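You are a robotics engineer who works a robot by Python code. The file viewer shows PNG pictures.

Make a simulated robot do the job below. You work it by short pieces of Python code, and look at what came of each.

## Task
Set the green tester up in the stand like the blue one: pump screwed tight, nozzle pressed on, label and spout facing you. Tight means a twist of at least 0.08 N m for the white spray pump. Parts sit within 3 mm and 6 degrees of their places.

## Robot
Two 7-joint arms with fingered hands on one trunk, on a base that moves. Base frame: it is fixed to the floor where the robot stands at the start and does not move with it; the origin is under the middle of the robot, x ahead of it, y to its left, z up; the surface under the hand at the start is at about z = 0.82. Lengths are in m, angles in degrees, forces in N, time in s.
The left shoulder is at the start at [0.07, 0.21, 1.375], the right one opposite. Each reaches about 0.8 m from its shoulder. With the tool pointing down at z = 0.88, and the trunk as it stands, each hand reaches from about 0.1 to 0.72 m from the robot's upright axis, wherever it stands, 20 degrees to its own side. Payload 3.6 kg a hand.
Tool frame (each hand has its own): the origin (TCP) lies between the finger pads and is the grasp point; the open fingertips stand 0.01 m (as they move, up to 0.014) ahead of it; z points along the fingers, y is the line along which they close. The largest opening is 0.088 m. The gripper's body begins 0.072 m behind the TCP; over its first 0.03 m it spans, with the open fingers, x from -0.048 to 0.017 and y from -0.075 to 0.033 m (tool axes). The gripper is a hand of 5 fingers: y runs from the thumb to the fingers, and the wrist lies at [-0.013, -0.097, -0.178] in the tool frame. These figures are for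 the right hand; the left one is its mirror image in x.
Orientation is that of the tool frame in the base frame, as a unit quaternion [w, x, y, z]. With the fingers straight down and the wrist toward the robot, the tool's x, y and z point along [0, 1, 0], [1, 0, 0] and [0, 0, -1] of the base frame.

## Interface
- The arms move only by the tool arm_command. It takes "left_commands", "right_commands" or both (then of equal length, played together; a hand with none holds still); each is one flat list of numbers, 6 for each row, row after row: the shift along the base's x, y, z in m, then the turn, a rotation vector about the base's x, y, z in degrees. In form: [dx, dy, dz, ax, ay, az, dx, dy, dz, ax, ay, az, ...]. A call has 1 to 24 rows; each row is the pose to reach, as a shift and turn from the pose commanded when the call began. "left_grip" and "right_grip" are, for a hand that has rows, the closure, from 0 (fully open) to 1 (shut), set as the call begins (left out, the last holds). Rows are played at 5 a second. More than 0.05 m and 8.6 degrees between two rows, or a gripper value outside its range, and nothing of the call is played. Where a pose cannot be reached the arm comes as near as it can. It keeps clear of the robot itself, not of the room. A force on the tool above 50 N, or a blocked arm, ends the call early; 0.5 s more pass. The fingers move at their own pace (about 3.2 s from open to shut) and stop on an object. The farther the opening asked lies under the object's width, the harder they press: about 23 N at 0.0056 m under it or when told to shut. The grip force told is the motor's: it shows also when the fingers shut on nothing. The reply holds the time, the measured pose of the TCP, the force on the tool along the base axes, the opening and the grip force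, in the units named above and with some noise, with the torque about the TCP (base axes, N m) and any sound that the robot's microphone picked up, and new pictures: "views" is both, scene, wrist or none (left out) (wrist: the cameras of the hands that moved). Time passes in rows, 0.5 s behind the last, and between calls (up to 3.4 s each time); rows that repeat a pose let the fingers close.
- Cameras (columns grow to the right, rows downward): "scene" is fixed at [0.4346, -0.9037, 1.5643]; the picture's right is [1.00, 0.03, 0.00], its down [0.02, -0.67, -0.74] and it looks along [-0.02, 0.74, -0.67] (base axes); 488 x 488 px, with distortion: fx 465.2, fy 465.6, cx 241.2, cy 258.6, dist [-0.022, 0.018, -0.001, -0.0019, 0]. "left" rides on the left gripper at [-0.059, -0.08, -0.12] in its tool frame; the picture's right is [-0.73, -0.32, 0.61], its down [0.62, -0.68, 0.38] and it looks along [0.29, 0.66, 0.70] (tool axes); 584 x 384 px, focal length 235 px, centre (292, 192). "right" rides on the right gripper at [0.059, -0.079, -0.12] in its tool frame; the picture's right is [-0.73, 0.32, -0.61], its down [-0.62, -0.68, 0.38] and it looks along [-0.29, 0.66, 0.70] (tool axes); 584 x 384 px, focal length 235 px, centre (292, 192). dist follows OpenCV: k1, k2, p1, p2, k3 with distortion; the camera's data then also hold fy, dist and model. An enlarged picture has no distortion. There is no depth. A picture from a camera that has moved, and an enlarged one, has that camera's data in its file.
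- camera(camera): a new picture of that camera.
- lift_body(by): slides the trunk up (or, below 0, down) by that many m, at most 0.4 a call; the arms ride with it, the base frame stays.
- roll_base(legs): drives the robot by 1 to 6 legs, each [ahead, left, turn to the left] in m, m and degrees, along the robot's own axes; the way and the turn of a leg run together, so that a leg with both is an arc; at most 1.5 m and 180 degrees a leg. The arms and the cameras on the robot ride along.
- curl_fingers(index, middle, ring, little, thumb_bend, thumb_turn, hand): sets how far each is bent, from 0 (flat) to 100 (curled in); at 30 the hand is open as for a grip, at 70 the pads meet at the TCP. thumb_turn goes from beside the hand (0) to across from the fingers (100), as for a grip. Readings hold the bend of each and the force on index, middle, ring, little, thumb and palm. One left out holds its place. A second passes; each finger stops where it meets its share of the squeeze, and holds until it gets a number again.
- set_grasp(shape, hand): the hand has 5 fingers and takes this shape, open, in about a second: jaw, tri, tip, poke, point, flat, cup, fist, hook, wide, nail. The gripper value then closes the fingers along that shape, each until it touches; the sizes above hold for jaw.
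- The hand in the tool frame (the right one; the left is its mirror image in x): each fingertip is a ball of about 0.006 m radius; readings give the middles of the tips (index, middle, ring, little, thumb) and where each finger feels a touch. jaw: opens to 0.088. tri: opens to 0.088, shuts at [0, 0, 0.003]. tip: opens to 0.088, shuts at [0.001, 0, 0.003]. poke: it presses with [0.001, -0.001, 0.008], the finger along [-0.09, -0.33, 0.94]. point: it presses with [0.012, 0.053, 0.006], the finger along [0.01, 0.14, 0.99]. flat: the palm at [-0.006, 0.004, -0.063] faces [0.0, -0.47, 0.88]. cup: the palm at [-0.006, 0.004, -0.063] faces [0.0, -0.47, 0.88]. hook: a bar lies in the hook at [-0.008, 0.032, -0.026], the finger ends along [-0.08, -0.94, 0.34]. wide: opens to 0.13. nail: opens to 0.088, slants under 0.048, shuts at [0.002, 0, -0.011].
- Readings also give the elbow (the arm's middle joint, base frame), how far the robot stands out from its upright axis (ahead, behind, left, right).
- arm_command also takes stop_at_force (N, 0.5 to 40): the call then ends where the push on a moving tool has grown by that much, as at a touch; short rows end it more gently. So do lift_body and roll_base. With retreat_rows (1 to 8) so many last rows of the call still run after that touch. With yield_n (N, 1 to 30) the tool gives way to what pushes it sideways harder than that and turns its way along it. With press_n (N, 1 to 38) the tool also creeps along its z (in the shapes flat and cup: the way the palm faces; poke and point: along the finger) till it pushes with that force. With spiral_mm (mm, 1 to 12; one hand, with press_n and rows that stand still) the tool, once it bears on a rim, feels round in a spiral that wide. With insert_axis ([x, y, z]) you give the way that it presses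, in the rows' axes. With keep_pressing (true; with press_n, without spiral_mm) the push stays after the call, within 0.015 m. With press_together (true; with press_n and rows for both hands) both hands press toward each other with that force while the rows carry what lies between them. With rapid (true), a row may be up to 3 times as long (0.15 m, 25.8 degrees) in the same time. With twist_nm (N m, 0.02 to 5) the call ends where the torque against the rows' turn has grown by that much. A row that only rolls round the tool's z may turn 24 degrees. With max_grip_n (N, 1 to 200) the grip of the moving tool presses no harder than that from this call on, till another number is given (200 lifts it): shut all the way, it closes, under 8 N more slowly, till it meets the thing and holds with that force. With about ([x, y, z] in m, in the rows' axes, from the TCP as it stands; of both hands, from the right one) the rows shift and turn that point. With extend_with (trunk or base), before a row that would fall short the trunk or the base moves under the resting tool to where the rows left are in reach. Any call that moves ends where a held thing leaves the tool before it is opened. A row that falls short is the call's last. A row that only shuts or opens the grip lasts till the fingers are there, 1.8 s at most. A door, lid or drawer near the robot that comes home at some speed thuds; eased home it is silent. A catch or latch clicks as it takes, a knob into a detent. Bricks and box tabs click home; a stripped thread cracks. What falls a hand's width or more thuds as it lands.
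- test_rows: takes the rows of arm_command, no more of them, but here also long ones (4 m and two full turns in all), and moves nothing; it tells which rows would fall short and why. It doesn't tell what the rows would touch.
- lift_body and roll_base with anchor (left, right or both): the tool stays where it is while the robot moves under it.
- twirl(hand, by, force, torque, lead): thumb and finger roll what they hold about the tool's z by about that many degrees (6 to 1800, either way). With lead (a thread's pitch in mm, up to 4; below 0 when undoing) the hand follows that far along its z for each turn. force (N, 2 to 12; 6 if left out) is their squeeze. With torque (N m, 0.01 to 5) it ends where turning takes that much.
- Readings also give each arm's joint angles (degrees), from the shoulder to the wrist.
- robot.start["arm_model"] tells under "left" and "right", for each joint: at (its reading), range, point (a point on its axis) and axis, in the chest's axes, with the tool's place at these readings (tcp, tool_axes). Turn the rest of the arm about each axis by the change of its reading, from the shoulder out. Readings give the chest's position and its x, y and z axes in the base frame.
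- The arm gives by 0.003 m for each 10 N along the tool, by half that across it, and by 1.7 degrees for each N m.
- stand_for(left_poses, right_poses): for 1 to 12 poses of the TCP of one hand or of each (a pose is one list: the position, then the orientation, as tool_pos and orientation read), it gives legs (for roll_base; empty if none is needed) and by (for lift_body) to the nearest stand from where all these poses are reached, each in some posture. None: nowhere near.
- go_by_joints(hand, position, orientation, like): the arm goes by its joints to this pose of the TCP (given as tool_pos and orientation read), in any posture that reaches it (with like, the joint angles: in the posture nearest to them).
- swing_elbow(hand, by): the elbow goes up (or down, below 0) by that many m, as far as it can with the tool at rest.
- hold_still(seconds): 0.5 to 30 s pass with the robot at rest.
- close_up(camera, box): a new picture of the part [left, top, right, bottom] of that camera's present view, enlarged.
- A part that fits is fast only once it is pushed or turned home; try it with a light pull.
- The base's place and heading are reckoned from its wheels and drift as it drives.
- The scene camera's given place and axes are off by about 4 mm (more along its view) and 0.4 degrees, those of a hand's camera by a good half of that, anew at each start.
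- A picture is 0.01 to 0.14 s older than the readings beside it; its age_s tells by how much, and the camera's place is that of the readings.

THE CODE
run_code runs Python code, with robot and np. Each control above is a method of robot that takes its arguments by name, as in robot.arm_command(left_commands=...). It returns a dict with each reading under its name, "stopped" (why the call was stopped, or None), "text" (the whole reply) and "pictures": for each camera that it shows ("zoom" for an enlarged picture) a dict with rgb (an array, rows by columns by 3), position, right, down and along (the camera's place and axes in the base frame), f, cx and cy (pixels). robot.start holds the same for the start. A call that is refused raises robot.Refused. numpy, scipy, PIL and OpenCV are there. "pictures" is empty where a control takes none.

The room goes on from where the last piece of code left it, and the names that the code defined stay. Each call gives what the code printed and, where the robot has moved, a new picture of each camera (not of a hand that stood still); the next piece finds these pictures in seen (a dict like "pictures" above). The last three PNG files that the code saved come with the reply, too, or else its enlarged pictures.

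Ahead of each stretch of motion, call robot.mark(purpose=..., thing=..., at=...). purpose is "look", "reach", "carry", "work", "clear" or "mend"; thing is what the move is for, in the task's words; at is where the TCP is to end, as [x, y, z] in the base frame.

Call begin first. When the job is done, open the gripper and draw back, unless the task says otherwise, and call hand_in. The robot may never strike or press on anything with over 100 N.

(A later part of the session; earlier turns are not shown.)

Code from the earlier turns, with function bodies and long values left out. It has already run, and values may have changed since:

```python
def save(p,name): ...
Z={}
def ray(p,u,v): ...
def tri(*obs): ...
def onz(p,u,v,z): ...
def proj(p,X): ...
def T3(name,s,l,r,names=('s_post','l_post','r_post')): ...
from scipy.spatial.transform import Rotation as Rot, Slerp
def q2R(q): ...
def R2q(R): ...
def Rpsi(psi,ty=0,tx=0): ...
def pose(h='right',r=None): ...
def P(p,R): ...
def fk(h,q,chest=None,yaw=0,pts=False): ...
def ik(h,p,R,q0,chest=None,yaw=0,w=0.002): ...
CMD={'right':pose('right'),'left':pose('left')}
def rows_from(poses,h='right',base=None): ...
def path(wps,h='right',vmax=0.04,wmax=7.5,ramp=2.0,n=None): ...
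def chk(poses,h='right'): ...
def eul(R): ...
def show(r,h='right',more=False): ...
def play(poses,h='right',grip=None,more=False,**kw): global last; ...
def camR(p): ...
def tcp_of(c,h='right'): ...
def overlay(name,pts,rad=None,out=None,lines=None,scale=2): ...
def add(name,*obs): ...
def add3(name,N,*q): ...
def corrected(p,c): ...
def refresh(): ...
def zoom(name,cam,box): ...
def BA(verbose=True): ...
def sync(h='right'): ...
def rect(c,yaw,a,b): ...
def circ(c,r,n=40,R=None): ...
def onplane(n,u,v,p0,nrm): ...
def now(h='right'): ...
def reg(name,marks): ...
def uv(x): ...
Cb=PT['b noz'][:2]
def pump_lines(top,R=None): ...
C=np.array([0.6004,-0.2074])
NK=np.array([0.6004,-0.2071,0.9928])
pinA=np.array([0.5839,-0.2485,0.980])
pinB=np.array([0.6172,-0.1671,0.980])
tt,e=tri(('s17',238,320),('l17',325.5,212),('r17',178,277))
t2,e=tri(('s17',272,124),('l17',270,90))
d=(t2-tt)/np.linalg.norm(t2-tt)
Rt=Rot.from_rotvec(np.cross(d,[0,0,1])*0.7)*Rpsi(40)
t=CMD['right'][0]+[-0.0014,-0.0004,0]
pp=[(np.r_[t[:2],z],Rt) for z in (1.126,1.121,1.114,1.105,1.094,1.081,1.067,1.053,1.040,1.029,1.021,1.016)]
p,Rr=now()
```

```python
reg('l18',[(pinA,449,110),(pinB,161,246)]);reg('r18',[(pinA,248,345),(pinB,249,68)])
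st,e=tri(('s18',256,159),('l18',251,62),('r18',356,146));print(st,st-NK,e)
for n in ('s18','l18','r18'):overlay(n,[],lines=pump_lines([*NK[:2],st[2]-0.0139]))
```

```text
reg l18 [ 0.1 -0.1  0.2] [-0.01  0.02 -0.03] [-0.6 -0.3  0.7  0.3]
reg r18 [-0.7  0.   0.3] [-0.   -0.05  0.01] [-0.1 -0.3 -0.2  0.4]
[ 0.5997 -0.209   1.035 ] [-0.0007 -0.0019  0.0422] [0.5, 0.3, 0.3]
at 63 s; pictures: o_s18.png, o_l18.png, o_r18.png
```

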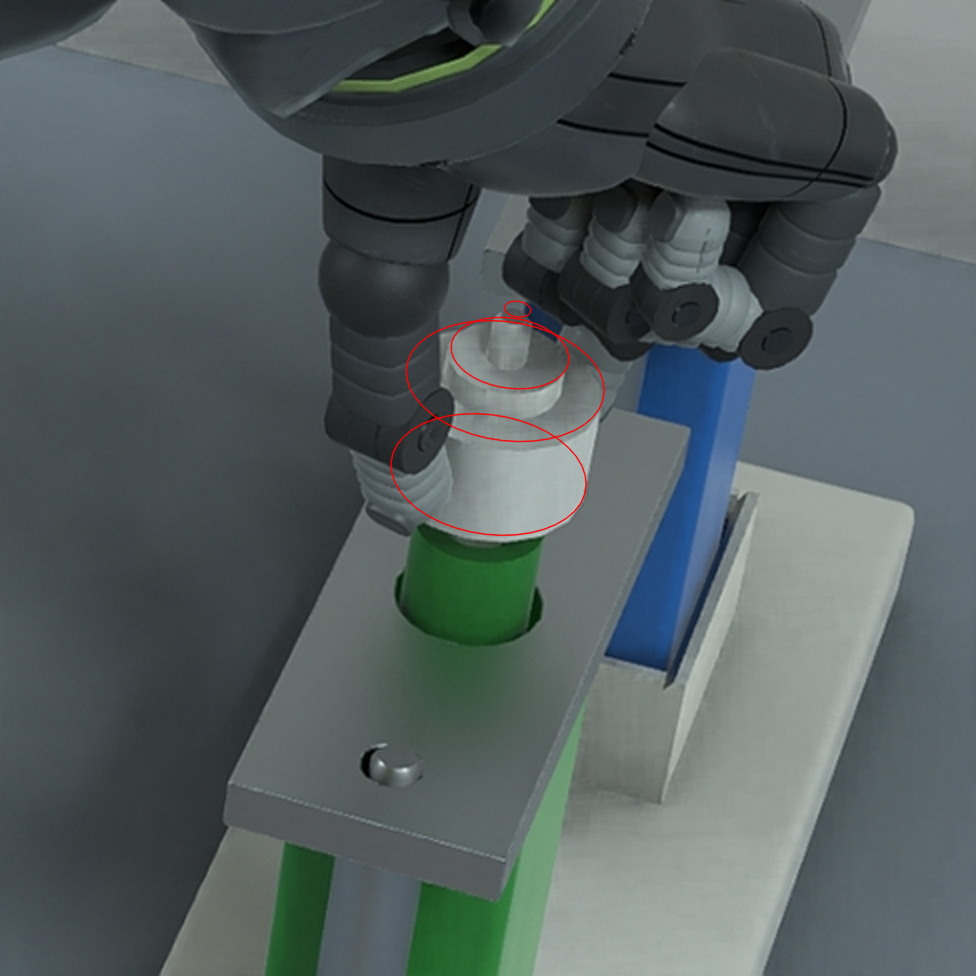

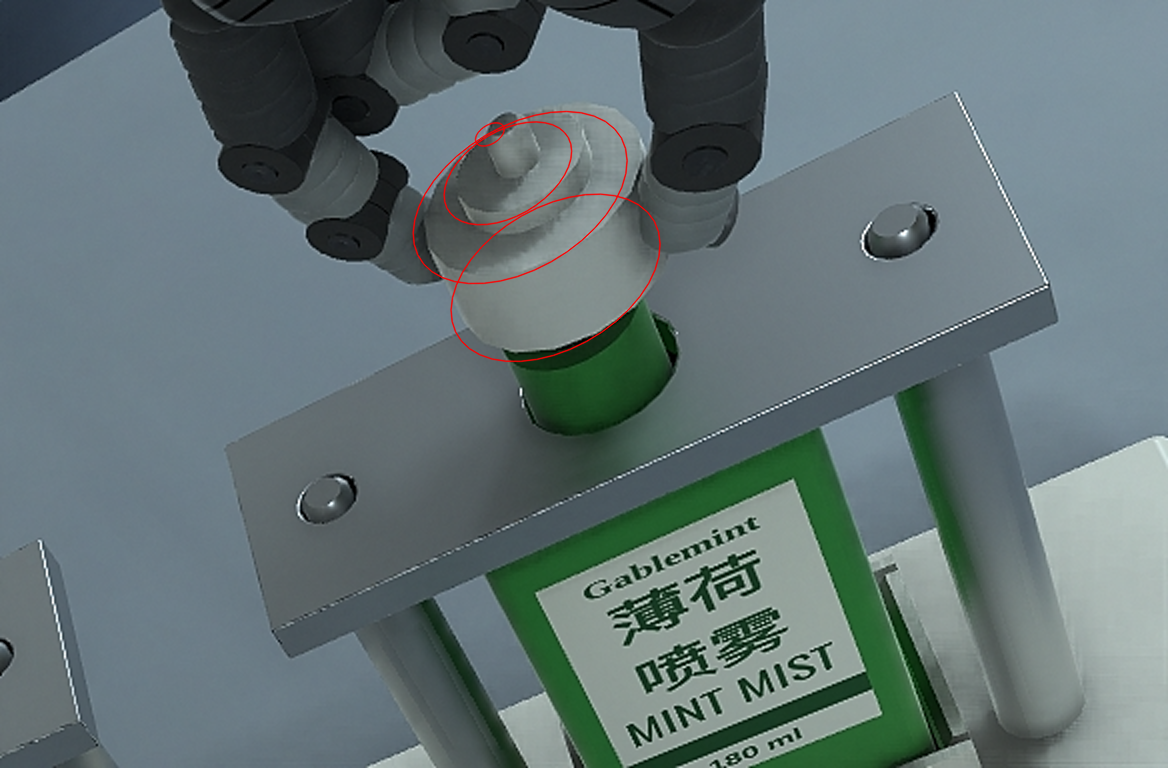

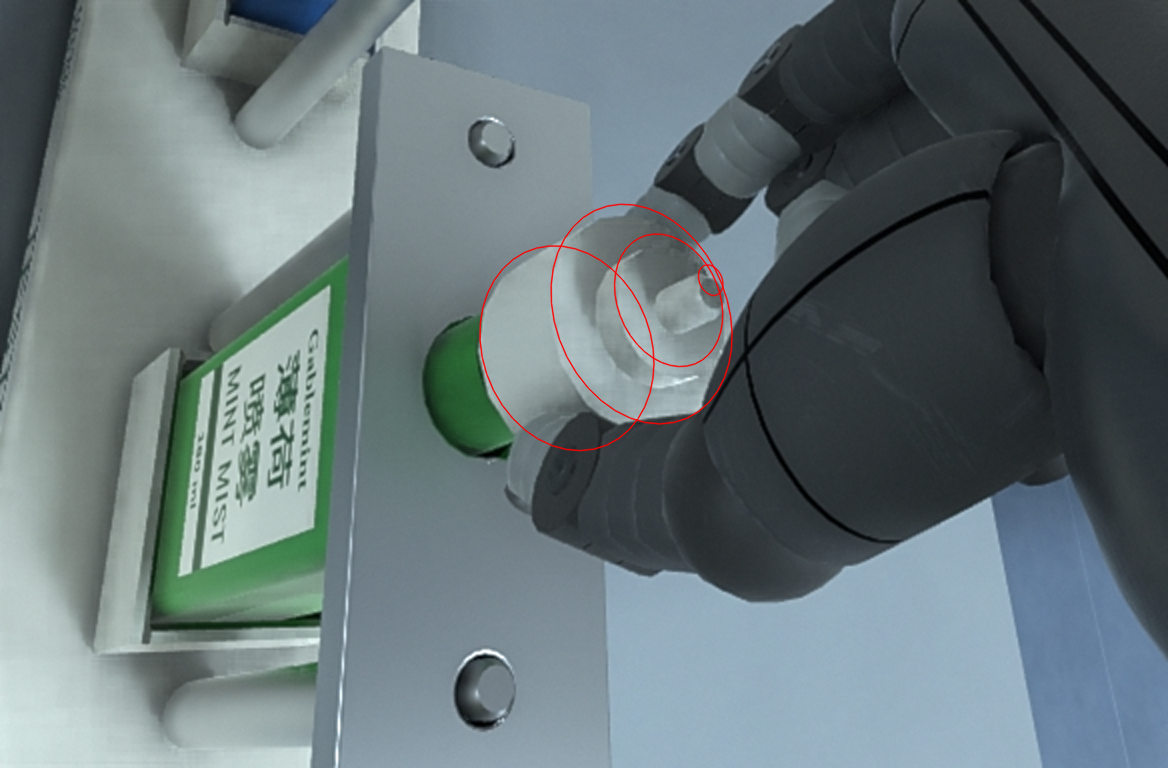

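```python
t=CMD['right'][0]+[0.0004,0.0014,0];Rt=Rpsi(40)
pp=[(np.r_[t[:2],z],Rt) for z in (1.015,1.012,1.009,1.0065,1.004,1.002,1.000,0.9985,0.997,0.9955,0.994,0.9925,0.991)]
r=play(pp,stop_at_force=3.5,more=True)
p,Rr=now()
zoom('r19','right',[190,170,365,330])
zoom('s19','scene',[300,200,380,280])
zoom('l19','left',[355,80,452,145])
```

```text
t 65.8 stopped stopped in row 12 (right hand): the force on the tool changed by as much as was asked; the commanded pose now lies on the row's line, as far along as the tool got pos [0.5992, -0.2058, 1.0] psi,zx,zy [39.69 -0.17  0.46] F [0.6, 0.5, 1.8] T [0.0, -0.03, -0.03] w 0.0249 gf 10.0
  ff [8.9, 0.0, 0.0, 0.0, 8.8, 0.0] q [43.3, 38.2, -49.2, 76.7, 65.3, -52.6, -17.7] chest [0.005, -0.0016, 1.3749]
   right_touch [[-0.001, 0.0137, 0.0022], None, None, None, [-0.0003, -0.0162, 0.0021]]
   right joints allow a turn about the tool's z of [70.0, -50.0]
   stopped in row 12 (right hand) the force on the tool changed by as much as was asked; the commanded pose now lies on the row's line, as far along as the tool got
  tips [[0.0004, 0.0173, 0.003], [-0.007, -0.0019, -0.0493], [-0.0205, -0.004, -0.0552], [-0.0307, -0.0059, -0.059], [0.0005, -0.0198, 0.0018]] bend [59.0, 100.0, 100.0, 100.0, 58.0, 100.0]
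now [ 0.6001 -0.207   0.9967] [39.61 -0.34  0.34] cmd [ 0.5992 -0.2058  1.    ] [39.69 -0.17  0.46]
at 66 s; pictures: scene, right, r19.png, s19.png, l19.png
```

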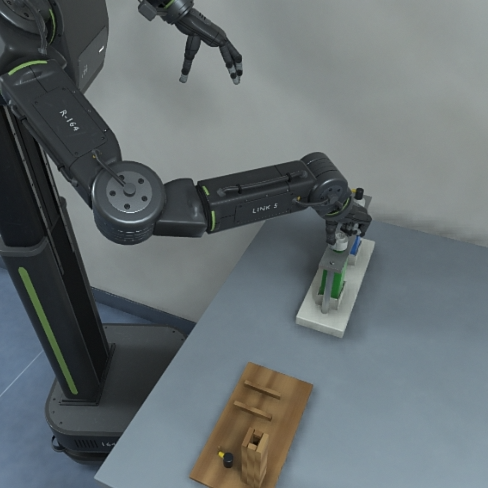

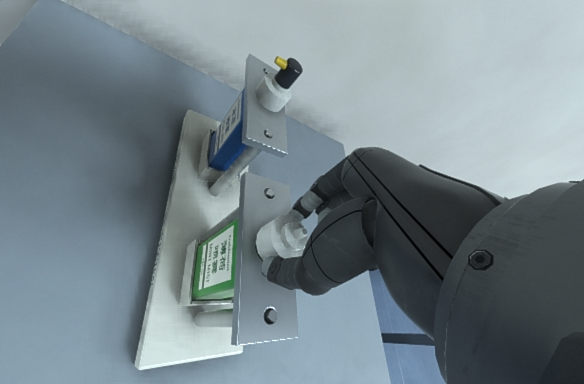

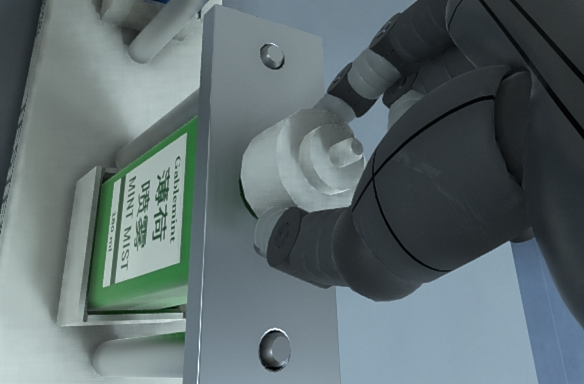

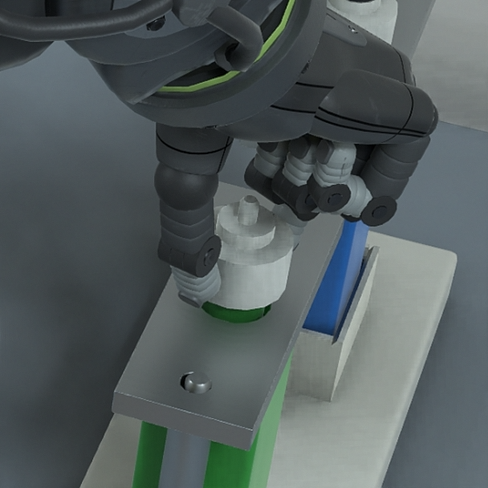

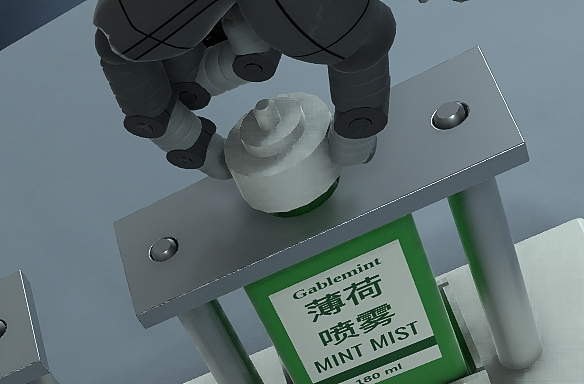

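```python
reg('l19',[(pinA,449,110),(pinB,161,246)]);reg('r19',[(pinA,281,350),(pinB,275,52)])
st,e=tri(('s19',249,199.5),('l19',262,105),('r19',356.5,145.5));print(st,st-NK,e)
for n in ('s19','l19'):overlay(n,[],lines=pump_lines([*NK[:2],st[2]-0.0139]))
zoom('r19b','right',[215,40,335,160]);Z['r19b'].update({k:Z['r19'][k] for k in ('position','right','down','along')})
overlay('r19b',[],lines=pump_lines([*Cb,0.9975])+[circ([*Cb,1.024],0.008)])
```

```text
reg l19 [ 0.1 -0.1  0.1] [-0.01  0.02 -0.03] [-0.5 -0.3  0.6  0.3]
reg r19 [ 0.1 -0.  -0.1] [0.   0.01 0.01] [-0.1  0.1  0.2 -0.1]
[ 0.6002 -0.2071  1.0177] [-0.0002 -0.      0.0249] [0.4, 0.3, 0.2]
at 66 s; pictures: o_l19.png, r19b.png, o_r19b.png
```

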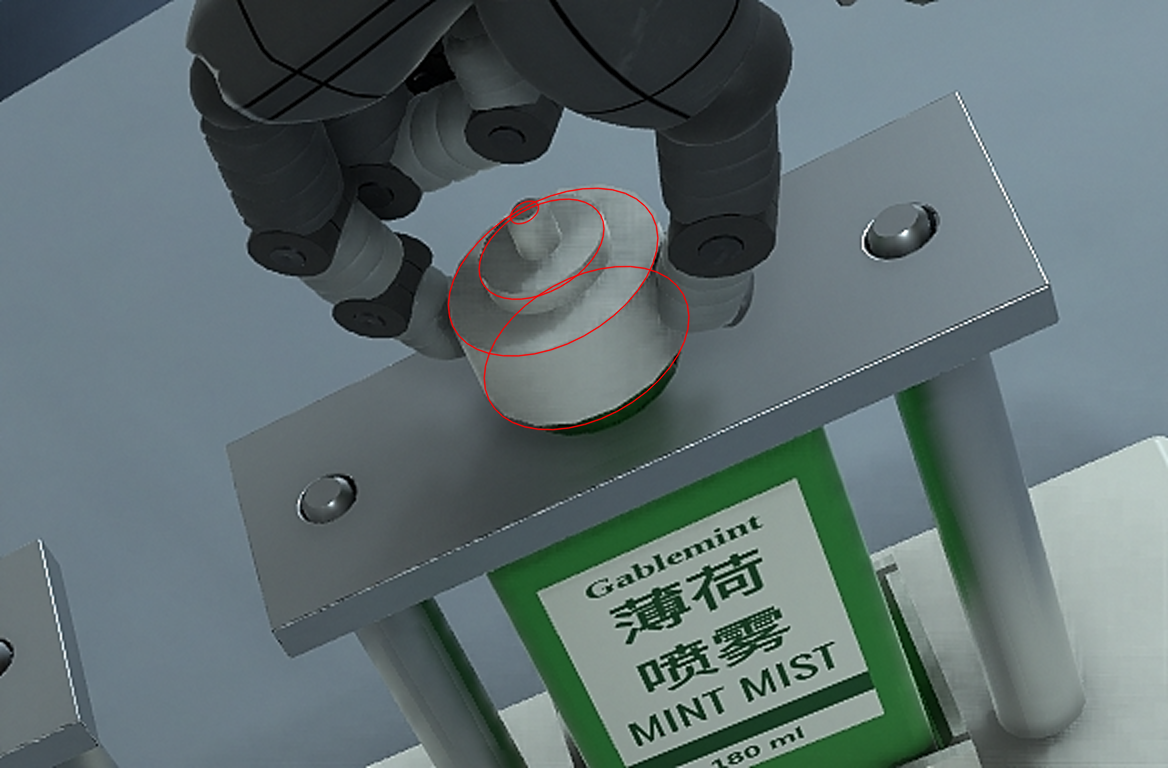

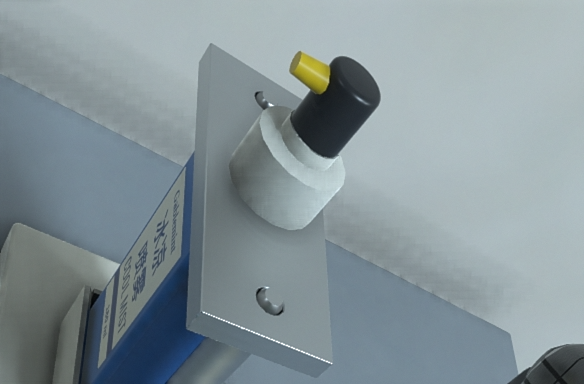

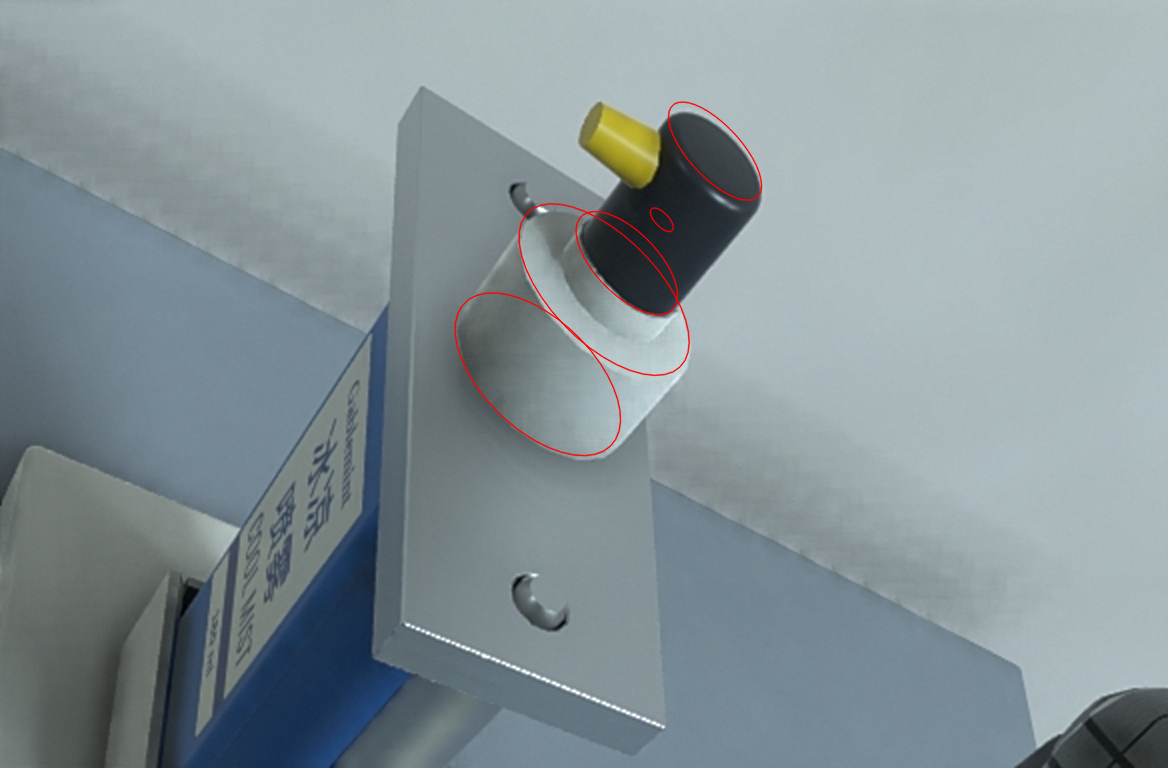

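```python
robot.mark(purpose='work',thing='white spray pump',at=[0.6004,-0.2072,0.992])
last=robot.twirl(hand='right',by=360,force=8,torque=0.11,lead=3);show(last,more=True)
print(last['text'].split('chest axes')[1])
p,Rr=now()
zoom('r20','right',[190,170,365,330])
zoom('s20','scene',[300,200,380,280])
zoom('l20','left',[355,80,452,145])
```

```text
t 86.3 stopped None pos [0.6005, -0.205, 0.996] psi,zx,zy [39.69 -0.17  0.46] F [-0.2, -0.4, -0.1] T [0.01, 0.0, -0.02] w 0.0311 gf 0.1
  ff [0.0, 0.0, 0.0, 0.0, 0.0, 0.0] q [43.1, 38.0, -49.3, 76.2, 65.3, -52.2, -18.0] chest [0.005, -0.0016, 1.3749]
   fingers rolled 363.0
   strokes 10
  tips [[0.0068, 0.0205, 0.0025], [-0.0066, -0.0027, -0.0422], [-0.0211, -0.005, -0.0501], [-0.0307, -0.0066, -0.0549], [-0.006, -0.0226, 0.0024]] bend [56.0, 95.0, 98.0, 99.0, 58.0, 100.0]
: [[1.0, 0.0, -0.0028], [0.0, 1.0, 0.001], [0.0028, -0.001, 1.0]]
fingers rolled: 363.0
strokes: 10
now [ 0.5999 -0.206   0.994 ] [39.58 -0.33  0.37] cmd [ 0.5992 -0.2058  1.    ] [39.69 -0.17  0.46]
at 86 s; pictures: scene, right, r20.png, s20.png, l20.png
```

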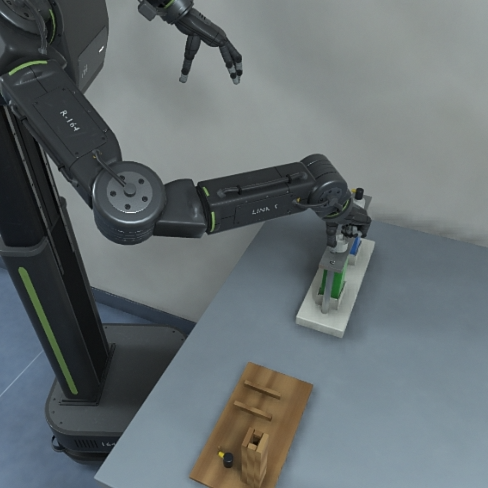

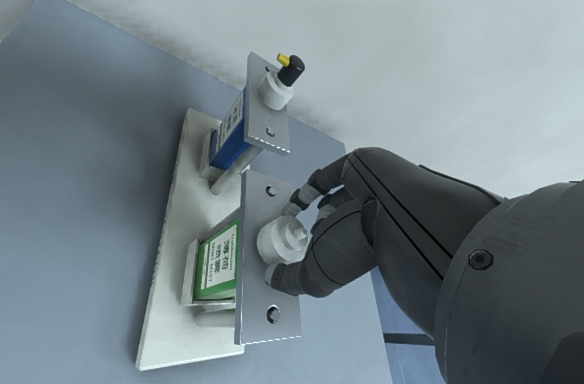

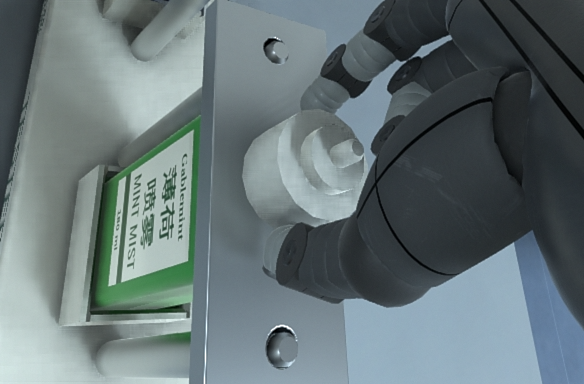

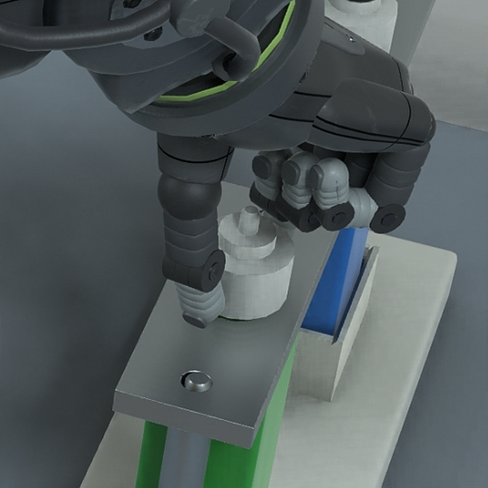

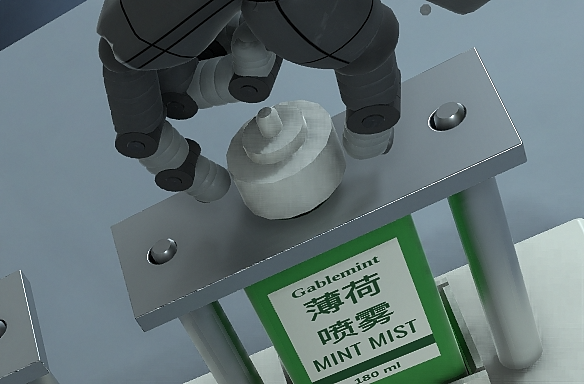

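```python
reg('l20',[(pinA,449,110),(pinB,161,246)]);reg('r20',[(pinA,288,349),(pinB,281,48)])
st,e=tri(('s20',251,209),('l20',264,112),('r20',358,147));print(st,st-NK,e)
last=robot.twirl(hand='right',by=720,force=8,torque=0.11,lead=3);show(last,more=True)
print(last['text'].split('chest axes')[1])
p,Rr=now()
zoom('r21','right',[190,170,365,330])
zoom('s21','scene',[300,200,380,280])
zoom('l21','left',[355,80,452,145])
```

```text
reg l20 [ 0.1 -0.1  0.2] [-0.02  0.02 -0.03] [-0.6 -0.3  0.7  0.3]
reg r20 [ 0.2  0.7 -0.2] [-0.05  0.01 -0.01] [ 0.1  0.2 -0.1  0.1]
[ 0.6012 -0.2073  1.0138] [ 0.0008 -0.0002  0.021 ] [0.2, 0.2, 0.1]
t 99.3 stopped the twist at the wrist rose to the torque asked for pos [0.5997, -0.2065, 0.9949] psi,zx,zy [39.69 -0.17  0.46] F [-0.3, -0.5, 0.1] T [0.01, -0.03, 0.0] w 0.0334 gf 0.0
  ff [0.1, 0.1, 0.0, 0.1, 0.3, 0.0] q [43.1, 37.9, -49.3, 76.0, 65.3, -52.1, -18.2] chest [0.0051, -0.0016, 1.3749]
   left_mean force [-0.01, -0.08, -0.1]
   right_mean force [-0.15, -0.26, 0.03]
   fingers rolled 191.0
   strokes 5
  tips [[-0.0005, 0.0245, 0.0028], [-0.0066, -0.0027, -0.0422], [-0.0208, -0.0056, -0.0483], [-0.0301, -0.0068, -0.0539], [0.0014, -0.0225, 0.003]] bend [53.0, 95.0, 97.0, 98.0, 56.0, 100.0]
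: [[1.0, 0.0, -0.003], [0.0, 1.0, 0.001], [0.003, -0.001, 1.0]]
fingers rolled: 191.0
strokes: 5
stopped: the twist at the wrist rose to the torque asked for
now [ 0.5989 -0.2056  0.9927] [39.45 -0.35  0.33] cmd [ 0.5992 -0.2058  1.    ] [39.69 -0.17  0.46]
at 99 s; pictures: scene, r21.png, s21.png, l21.png
```

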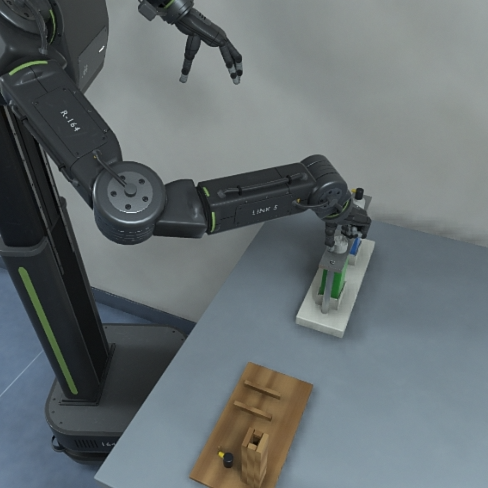

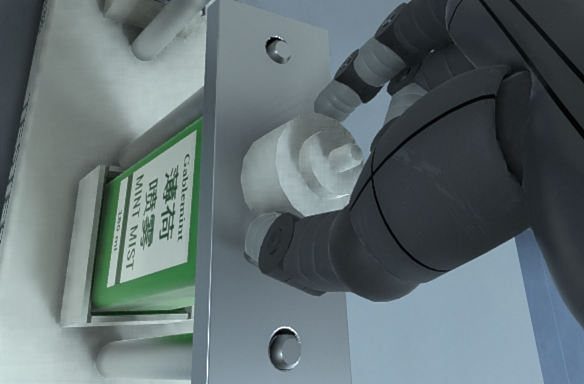

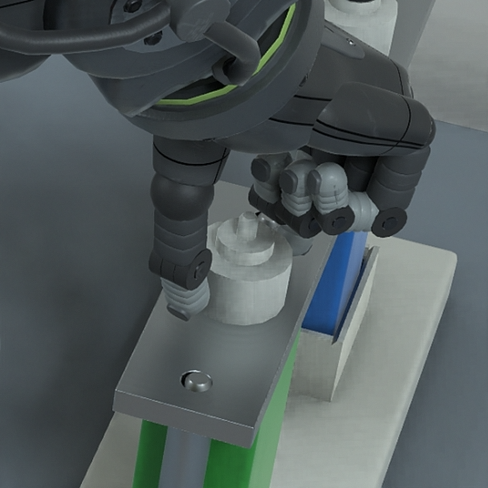

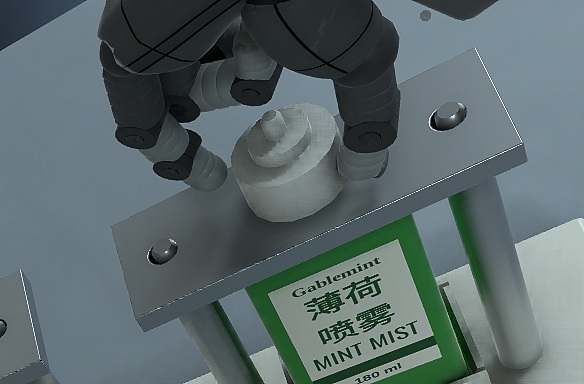

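```python
reg('l21',[(pinA,449,110),(pinB,161,246)]);reg('r21',[(pinA,290.5,351),(pinB,283,47)])
st,e=tri(('s21',249,215),('l21',269,115),('r21',357,151));print(st,st-NK,e)
for n in ('s21','l21'):overlay(n,[],lines=pump_lines([*st[:2],st[2]-0.0139]))
zoom('r21b','right',[215,40,335,160]);Z['r21b'].update({k:Z['r21'][k] for k in ('position','right','down','along')})
overlay('l_blue',[],lines=pump_lines([*Cb,0.9975])+[circ([*Cb,1.024],0.008)])
overlay('s21',[],lines=pump_lines([*st[:2],0.9975]));overlay('l21',[],lines=pump_lines([*st[:2],0.9975]))
```

```text
reg l21 [ 0.1 -0.1  0.1] [-0.01  0.02 -0.03] [-0.5 -0.3  0.6  0.3]
reg r21 [0.9 0.7 0.4] [-0.05  0.05 -0.04] [ 0.4 -0.2 -0.1  0.5]
[ 0.6007 -0.2079  1.012 ] [ 0.0003 -0.0008  0.0192] [0.3, 0.1, 0.2]
at 99 s; pictures: o_l_blue.png, o_s21.png, o_l21.png
```

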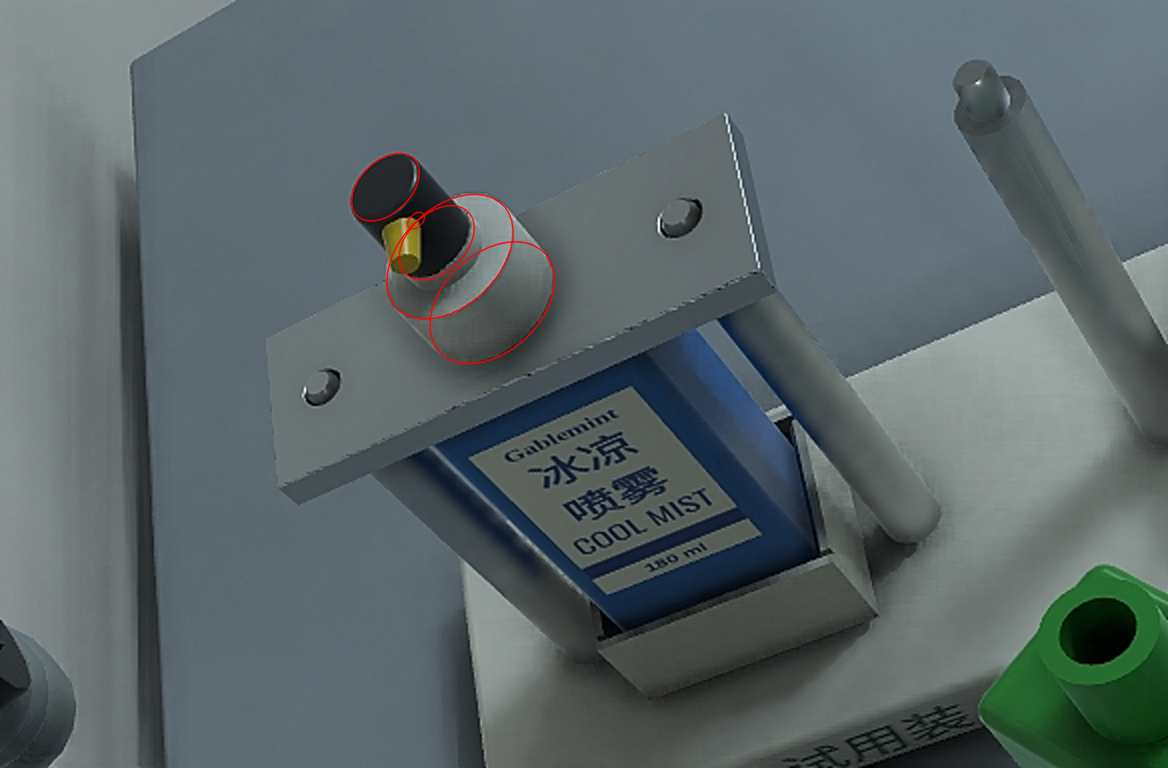

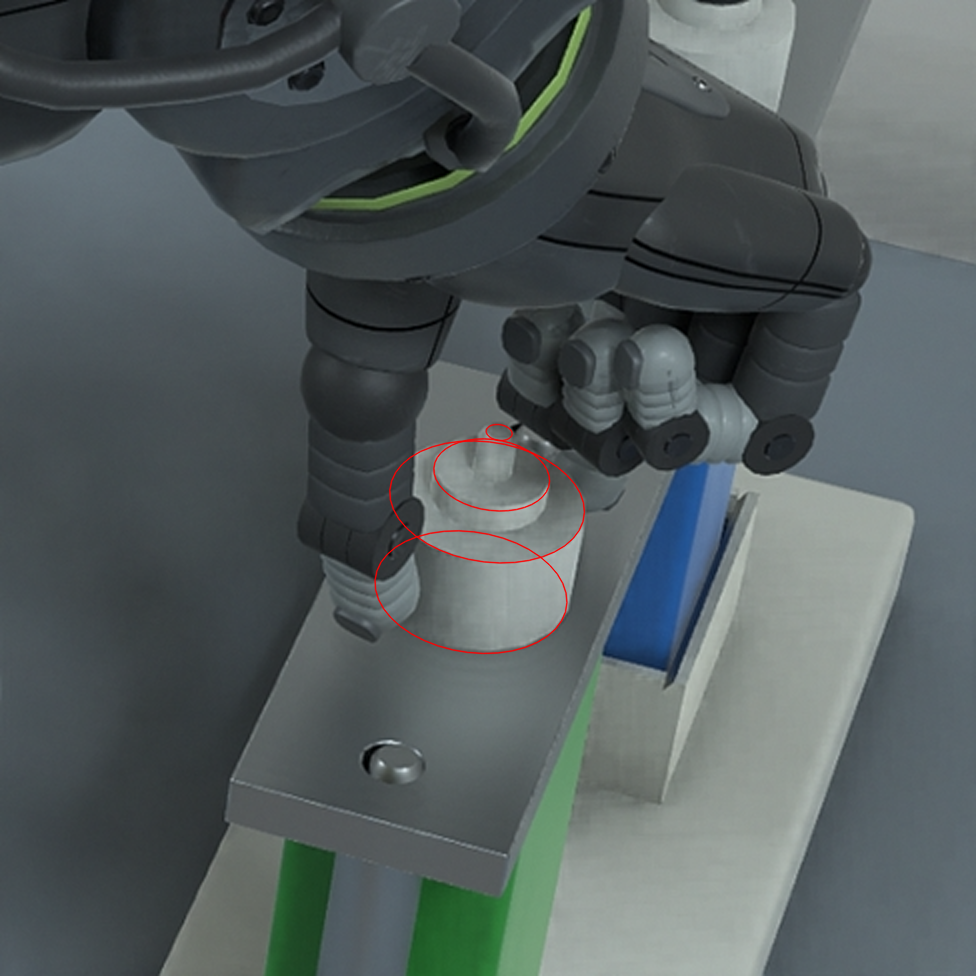

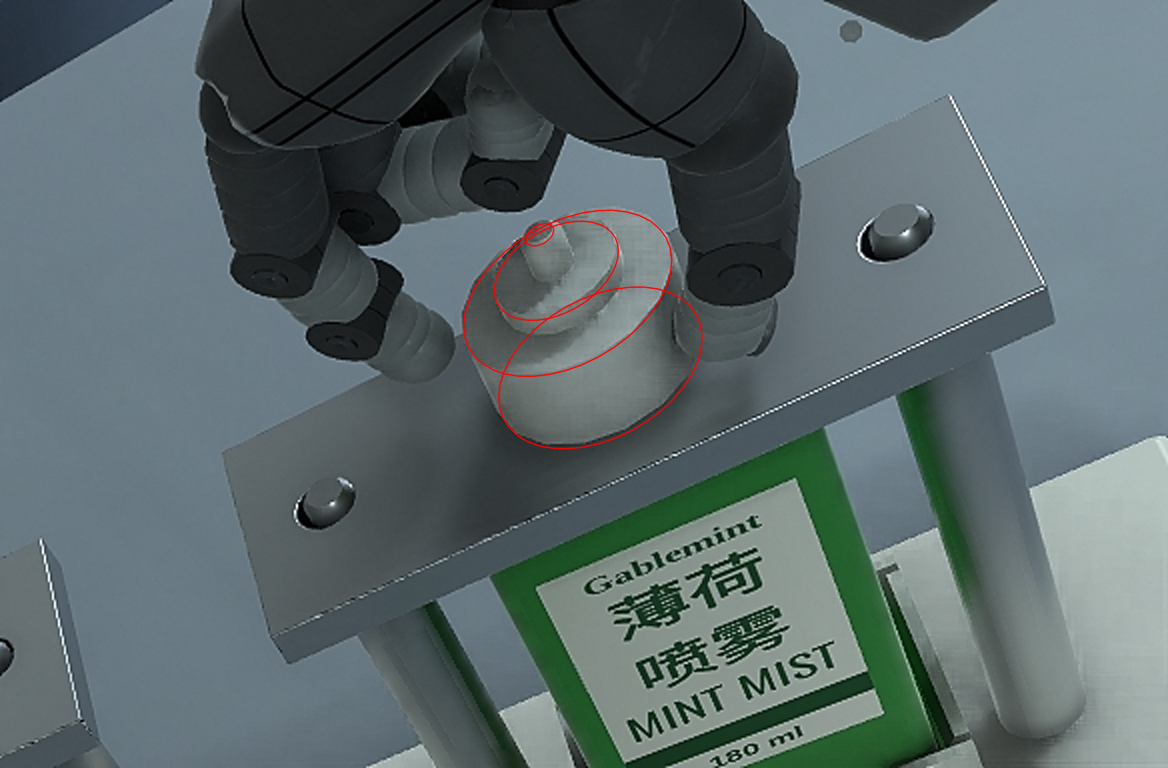

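```python
last=robot.twirl(hand='right',by=60,force=10,torque=0.14,lead=3);show(last,more=True)
print(last['text'].split('chest axes')[1])
p,Rr=now()
zoom('r22','right',[190,170,365,330])
zoom('s22','scene',[300,200,380,280])
zoom('l22','left',[355,80,452,145])
```

```text
t 104.7 stopped the twist at the wrist rose to the torque asked for pos [0.5999, -0.2066, 0.9948] psi,zx,zy [39.69 -0.17  0.46] F [0.5, -0.2, 0.3] T [-0.04, -0.02, -0.01] w 0.0339 gf 0.1
  ff [0.1, 0.1, 0.1, 0.0, 0.1, 0.1] q [43.1, 37.8, -49.3, 76.0, 65.3, -52.1, -18.2] chest [0.0053, -0.0016, 1.3749]
   left_mean force [-0.12, 0.08, -0.05]
   right_mean force [-0.43, -0.08, 0.14]
   fingers rolled 17.0
   strokes 1
  tips [[0.0008, 0.0232, 0.0025], [-0.007, -0.0031, -0.0423], [-0.0215, -0.0058, -0.0478], [-0.0305, -0.0057, -0.0546], [-0.0002, -0.0236, 0.0034]] bend [54.0, 96.0, 96.0, 99.0, 55.0, 100.0]
: [[1.0, 0.0, -0.0031], [0.0, 1.0, 0.001], [0.0031, -0.001, 1.0]]
fingers rolled: 17.0
strokes: 1
stopped: the twist at the wrist rose to the torque asked for
now [ 0.5991 -0.2055  0.9926] [39.46 -0.35  0.33] cmd [ 0.5992 -0.2058  1.    ] [39.69 -0.17  0.46]
at 105 s; pictures: scene, r22.png, s22.png, l22.png
```

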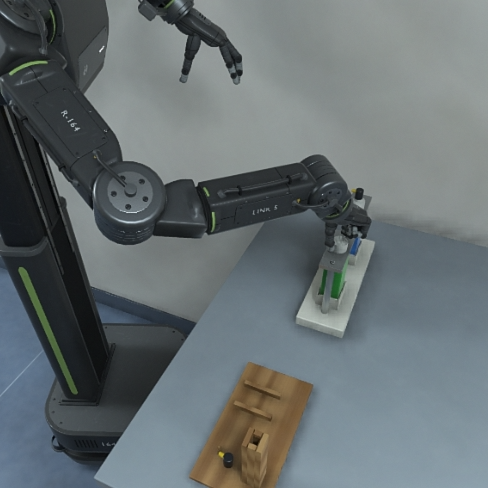

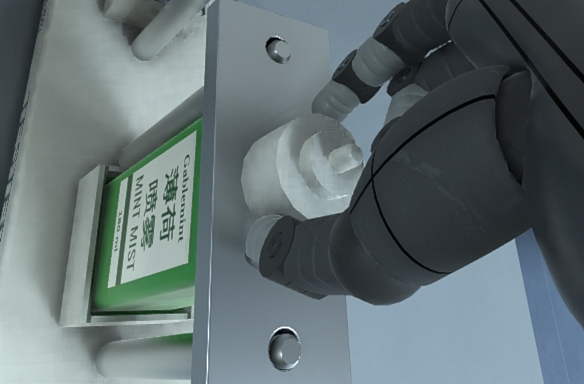

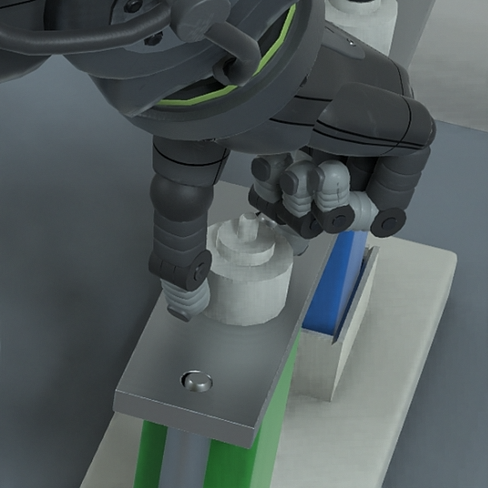

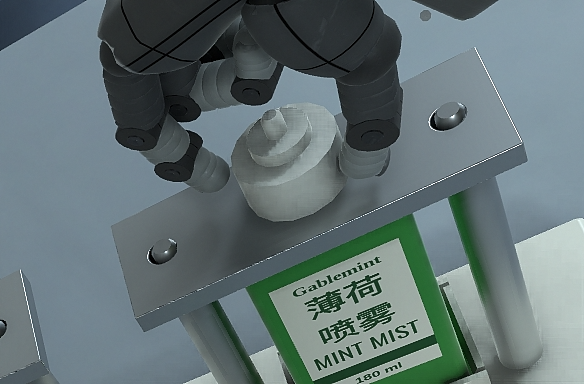

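```python
CMD['right']=(np.array([0.5994,-0.2064,0.9935]),Rpsi(40))
def noz_lines(top,yaw,R=None):
    R=(R or Rot.identity())*Rot.from_euler('z',yaw,degrees=True);top=np.array(top);Rx=R*Rot.from_euler('y',90,degrees=True)
    return [circ(top,0.007,R=R),circ(top+R.apply([0,0,-0.0015]),0.0082,R=R),circ(top+R.apply([0,0,-0.02]),0.0082,R=R),circ(top+R.apply([0.0172,0,-0.0056]),0.0027,R=Rx),circ(top+R.apply([0.008,0,-0.0056]),0.0036,R=Rx)]
NZ=np.array([0.4002,-0.5643,0.845])
def crop(name,X,half,k=4):
    p=dict(Z[name]);u,v=proj(p,X);u0=int(max(0,u-half));v0=int(max(0,v-half))
    p['rgb']=p['rgb'][v0:v0+2*half,u0:u0+2*half];p['cx']-=u0;p['cy']-=v0;Z[name+'c']=p;return name+'c'
for n,hf in (('s_pump',90),('r_pump',70),('r13',50)):
    overlay(crop(n,NZ,hf),[],lines=noz_lines(NZ,149),scale=int(400/hf))
for a,b in ((('s_pump',141.5,299),('s_pump',88,274)),(('r_pump',168,260),('r_pump',117,290)),(('r8n',332,168),('r8n',278,290))):
    d=onz(*b,0.8394)-onz(*a,0.845);print(np.degrees(np.arctan2(d[1],d[0])),np.hypot(d[0],d[1]))
H=[((-0.040,0.02,-0.034),0.008),((-0.035,0,-0.036),0.007),((-0.038,0.012,-0.062),0.01),((-0.036,-0.02,-0.10),0.012),((-0.036,-0.045,-0.11),0.012),((-0.013,-0.06,-0.13),0.04)]
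def clear(p,R):
    out=[]
    for c,r_ in H:
        x=Rot.from_euler('z',-68,degrees=True).apply(p+R.apply(c)-[0.4412,-0.5856,0.885]);out.append(np.linalg.norm(np.maximum(np.abs(x)-[0.0146,0.0146,0.06],0))-r_)
    return np.round(np.array(out)*1000)
for psi in (45,59,75):
  for ty in (-25,-33):
    R=Rpsi(psi,ty);g=NZ+[0,0,-0.008]-R.apply([0,0,0.003])
    r=robot.test_rows(right_commands=rows_from([([0.6,-0.207,1.04],Rpsi(40)),(g+[-0.02,0.03,0.08],R),(g,R),(g+[0,0,0.15],R),([0.6,-0.207,1.04],Rpsi(psi+8.7,ty)),([0.6,-0.207,1.015],Rpsi(psi+8.7,ty))]))
    print(psi,ty,clear(g,R),r['text'].split('right fingertips')[0])
```

```text
148.6576529399497 0.01724468039603
149.4504308364927 0.017266336522116833
146.88303783680755 0.017280601552589515
45 -25 [-3. 10. 10. 37. 54. 59.] every row is in reach

45 -33 [ 4. 17. 20. 51. 67. 73.] every row is in reach

59 -25 [ 2.  9. 13. 33. 47. 53.] every row is in reach

59 -33 [ 9. 16. 23. 48. 61. 67.] every row is in reach

75 -25 [10.  9. 16. 28. 38. 44.] right hand would fall short: row 3 (row 3: the arm is stretched; short by 0.017 m and 0.0 degrees; another posture of the arm reaches the last pose; with extend_with the robot looks for a place from which the rows are in reach)

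75 -33 [15. 16. 26. 43. 53. 58.] right hand would fall short: row 3 (row 3: the arm is stretched; short by 0.009 m and 0.0 degrees; another posture of the arm reaches the last pose; with extend_with the robot looks for a place from which the rows are in reach)
at 105 s; pictures: scene, o_s_pumpc.png, o_r_pumpc.png, o_r13c.png
```

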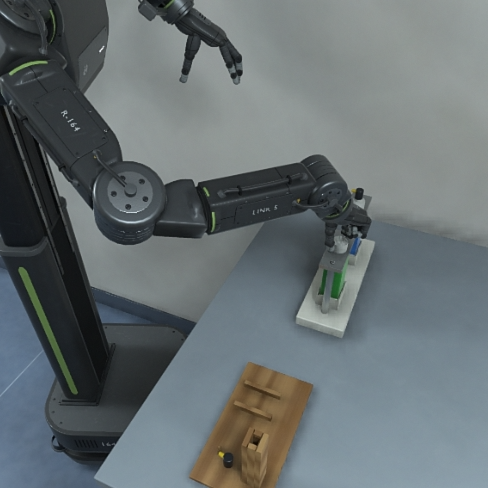

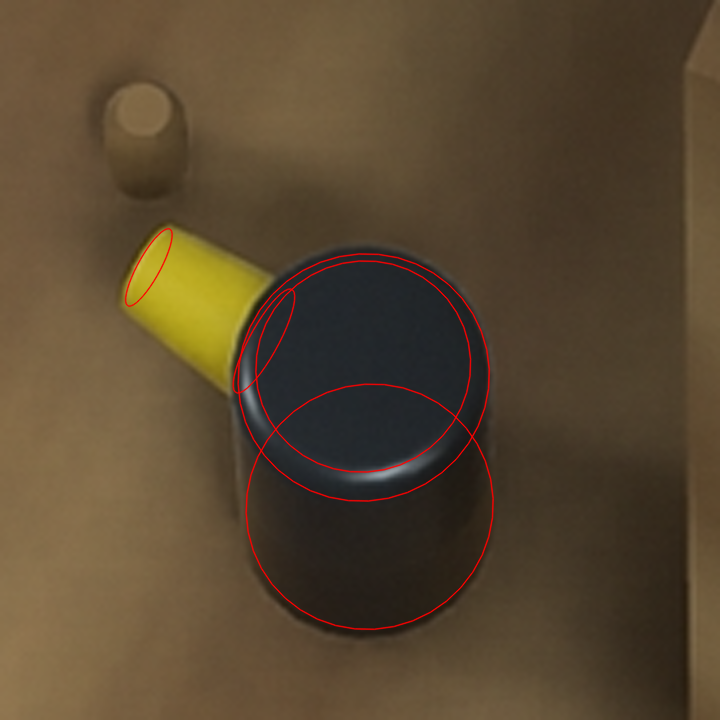

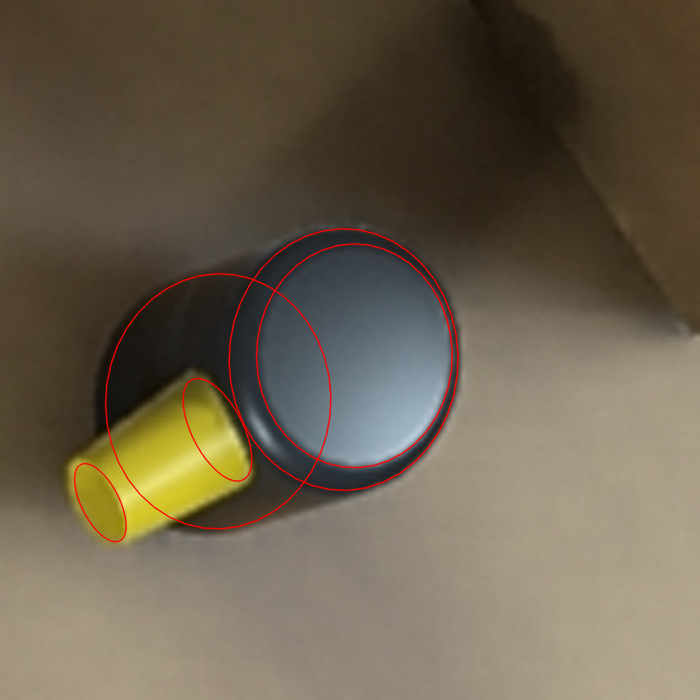

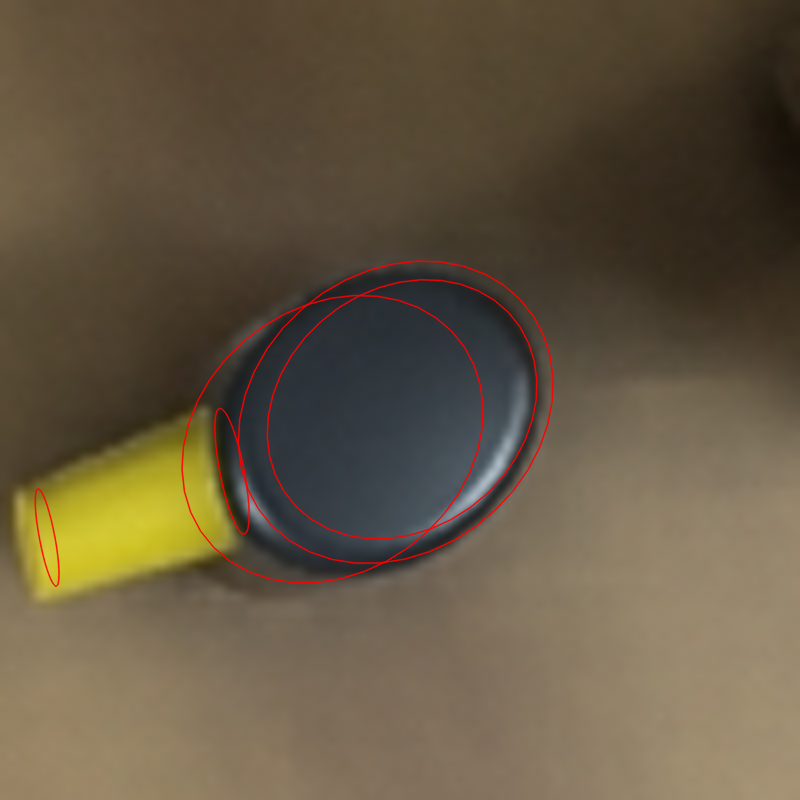

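```python
Rn=Rpsi(59,-33);gN=NZ+[0,0,-0.008]-Rn.apply([0,0,0.003]);sd=np.array([np.cos(np.radians(149)),np.sin(np.radians(149)),0])
pre=gN+sd*0.02+[0,0,0.035]
pp=path([([0.5994,-0.2064,1.028],Rpsi(40)),([0.575,-0.25,1.06],Rpsi(42,-4)),([0.41,-0.50,1.01],Rpsi(56,-29)),(pre+[0,0,0.09],Rn)],vmax=0.032,ramp=3.5);print(chk(pp))
print(np.min([clear(*x) for x in pp],0),clear(pre,Rn))
robot.mark(purpose='reach',thing='nozzle',at=[float(x) for x in gN])
r=play(pp,grip=0.57)
if not r['stopped']:
    last=robot.lift_body(by=-0.09);show(last,more=True);CMD['right']=(pre,Rn)
p,Rr=now()
zoom('r23','right',[200,160,375,320])
zoom('s23','scene',[185,405,268,488])
```

```text
(19, np.float64(0.03218425288295247), np.float64(2.860584181904304))
[ 71.  74.  96. 135. 148. 144.] [28. 36. 43. 74. 88. 92.]
t 109.3 stopped None pos [0.3816, -0.5524, 0.9665] psi,zx,zy [ 59.28  26.53 -15.52] F [-0.1, -1.0, -0.6] T [-0.02, 0.0, -0.02] w 0.0381 gf 0.0
  ff [0.1, 0.0, 0.0, 0.0, 0.1, 0.0] q [-31.7, 56.6, 21.0, 80.9, 110.9, -44.3, -117.2] chest [0.0021, -0.0024, 1.3762]
   right joints allow a turn about the tool's z of [360.0, -160.0]
t 111.1 stopped None pos [0.3814, -0.5508, 0.8769] psi,zx,zy [ 59.26  26.64 -15.56] F [0.7, 0.5, -0.2] T [-0.04, -0.02, -0.02] w 0.0381 gf 0.1
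  ff [0.0, 0.1, 0.0, 0.0, 0.1, 0.1] q [-32.5, 57.2, 21.0, 81.4, 111.5, -43.6, -117.1] chest [0.0011, -0.0029, 1.2864]
  tips [[-0.0006, 0.0248, 0.0032], [-0.0065, -0.0031, -0.0402], [-0.0214, -0.0061, -0.0468], [-0.0308, -0.0069, -0.0514], [-0.0003, -0.0254, 0.0014]] bend [52.0, 93.0, 95.0, 96.0, 54.0, 100.0]
now [ 0.3819 -0.5514  0.8757] [ 58.97  26.46 -15.82] cmd [ 0.3817 -0.5532  0.8745] [ 59.    26.75 -16.07]
at 111 s; pictures: scene, right, left, r23.png, s23.png
```

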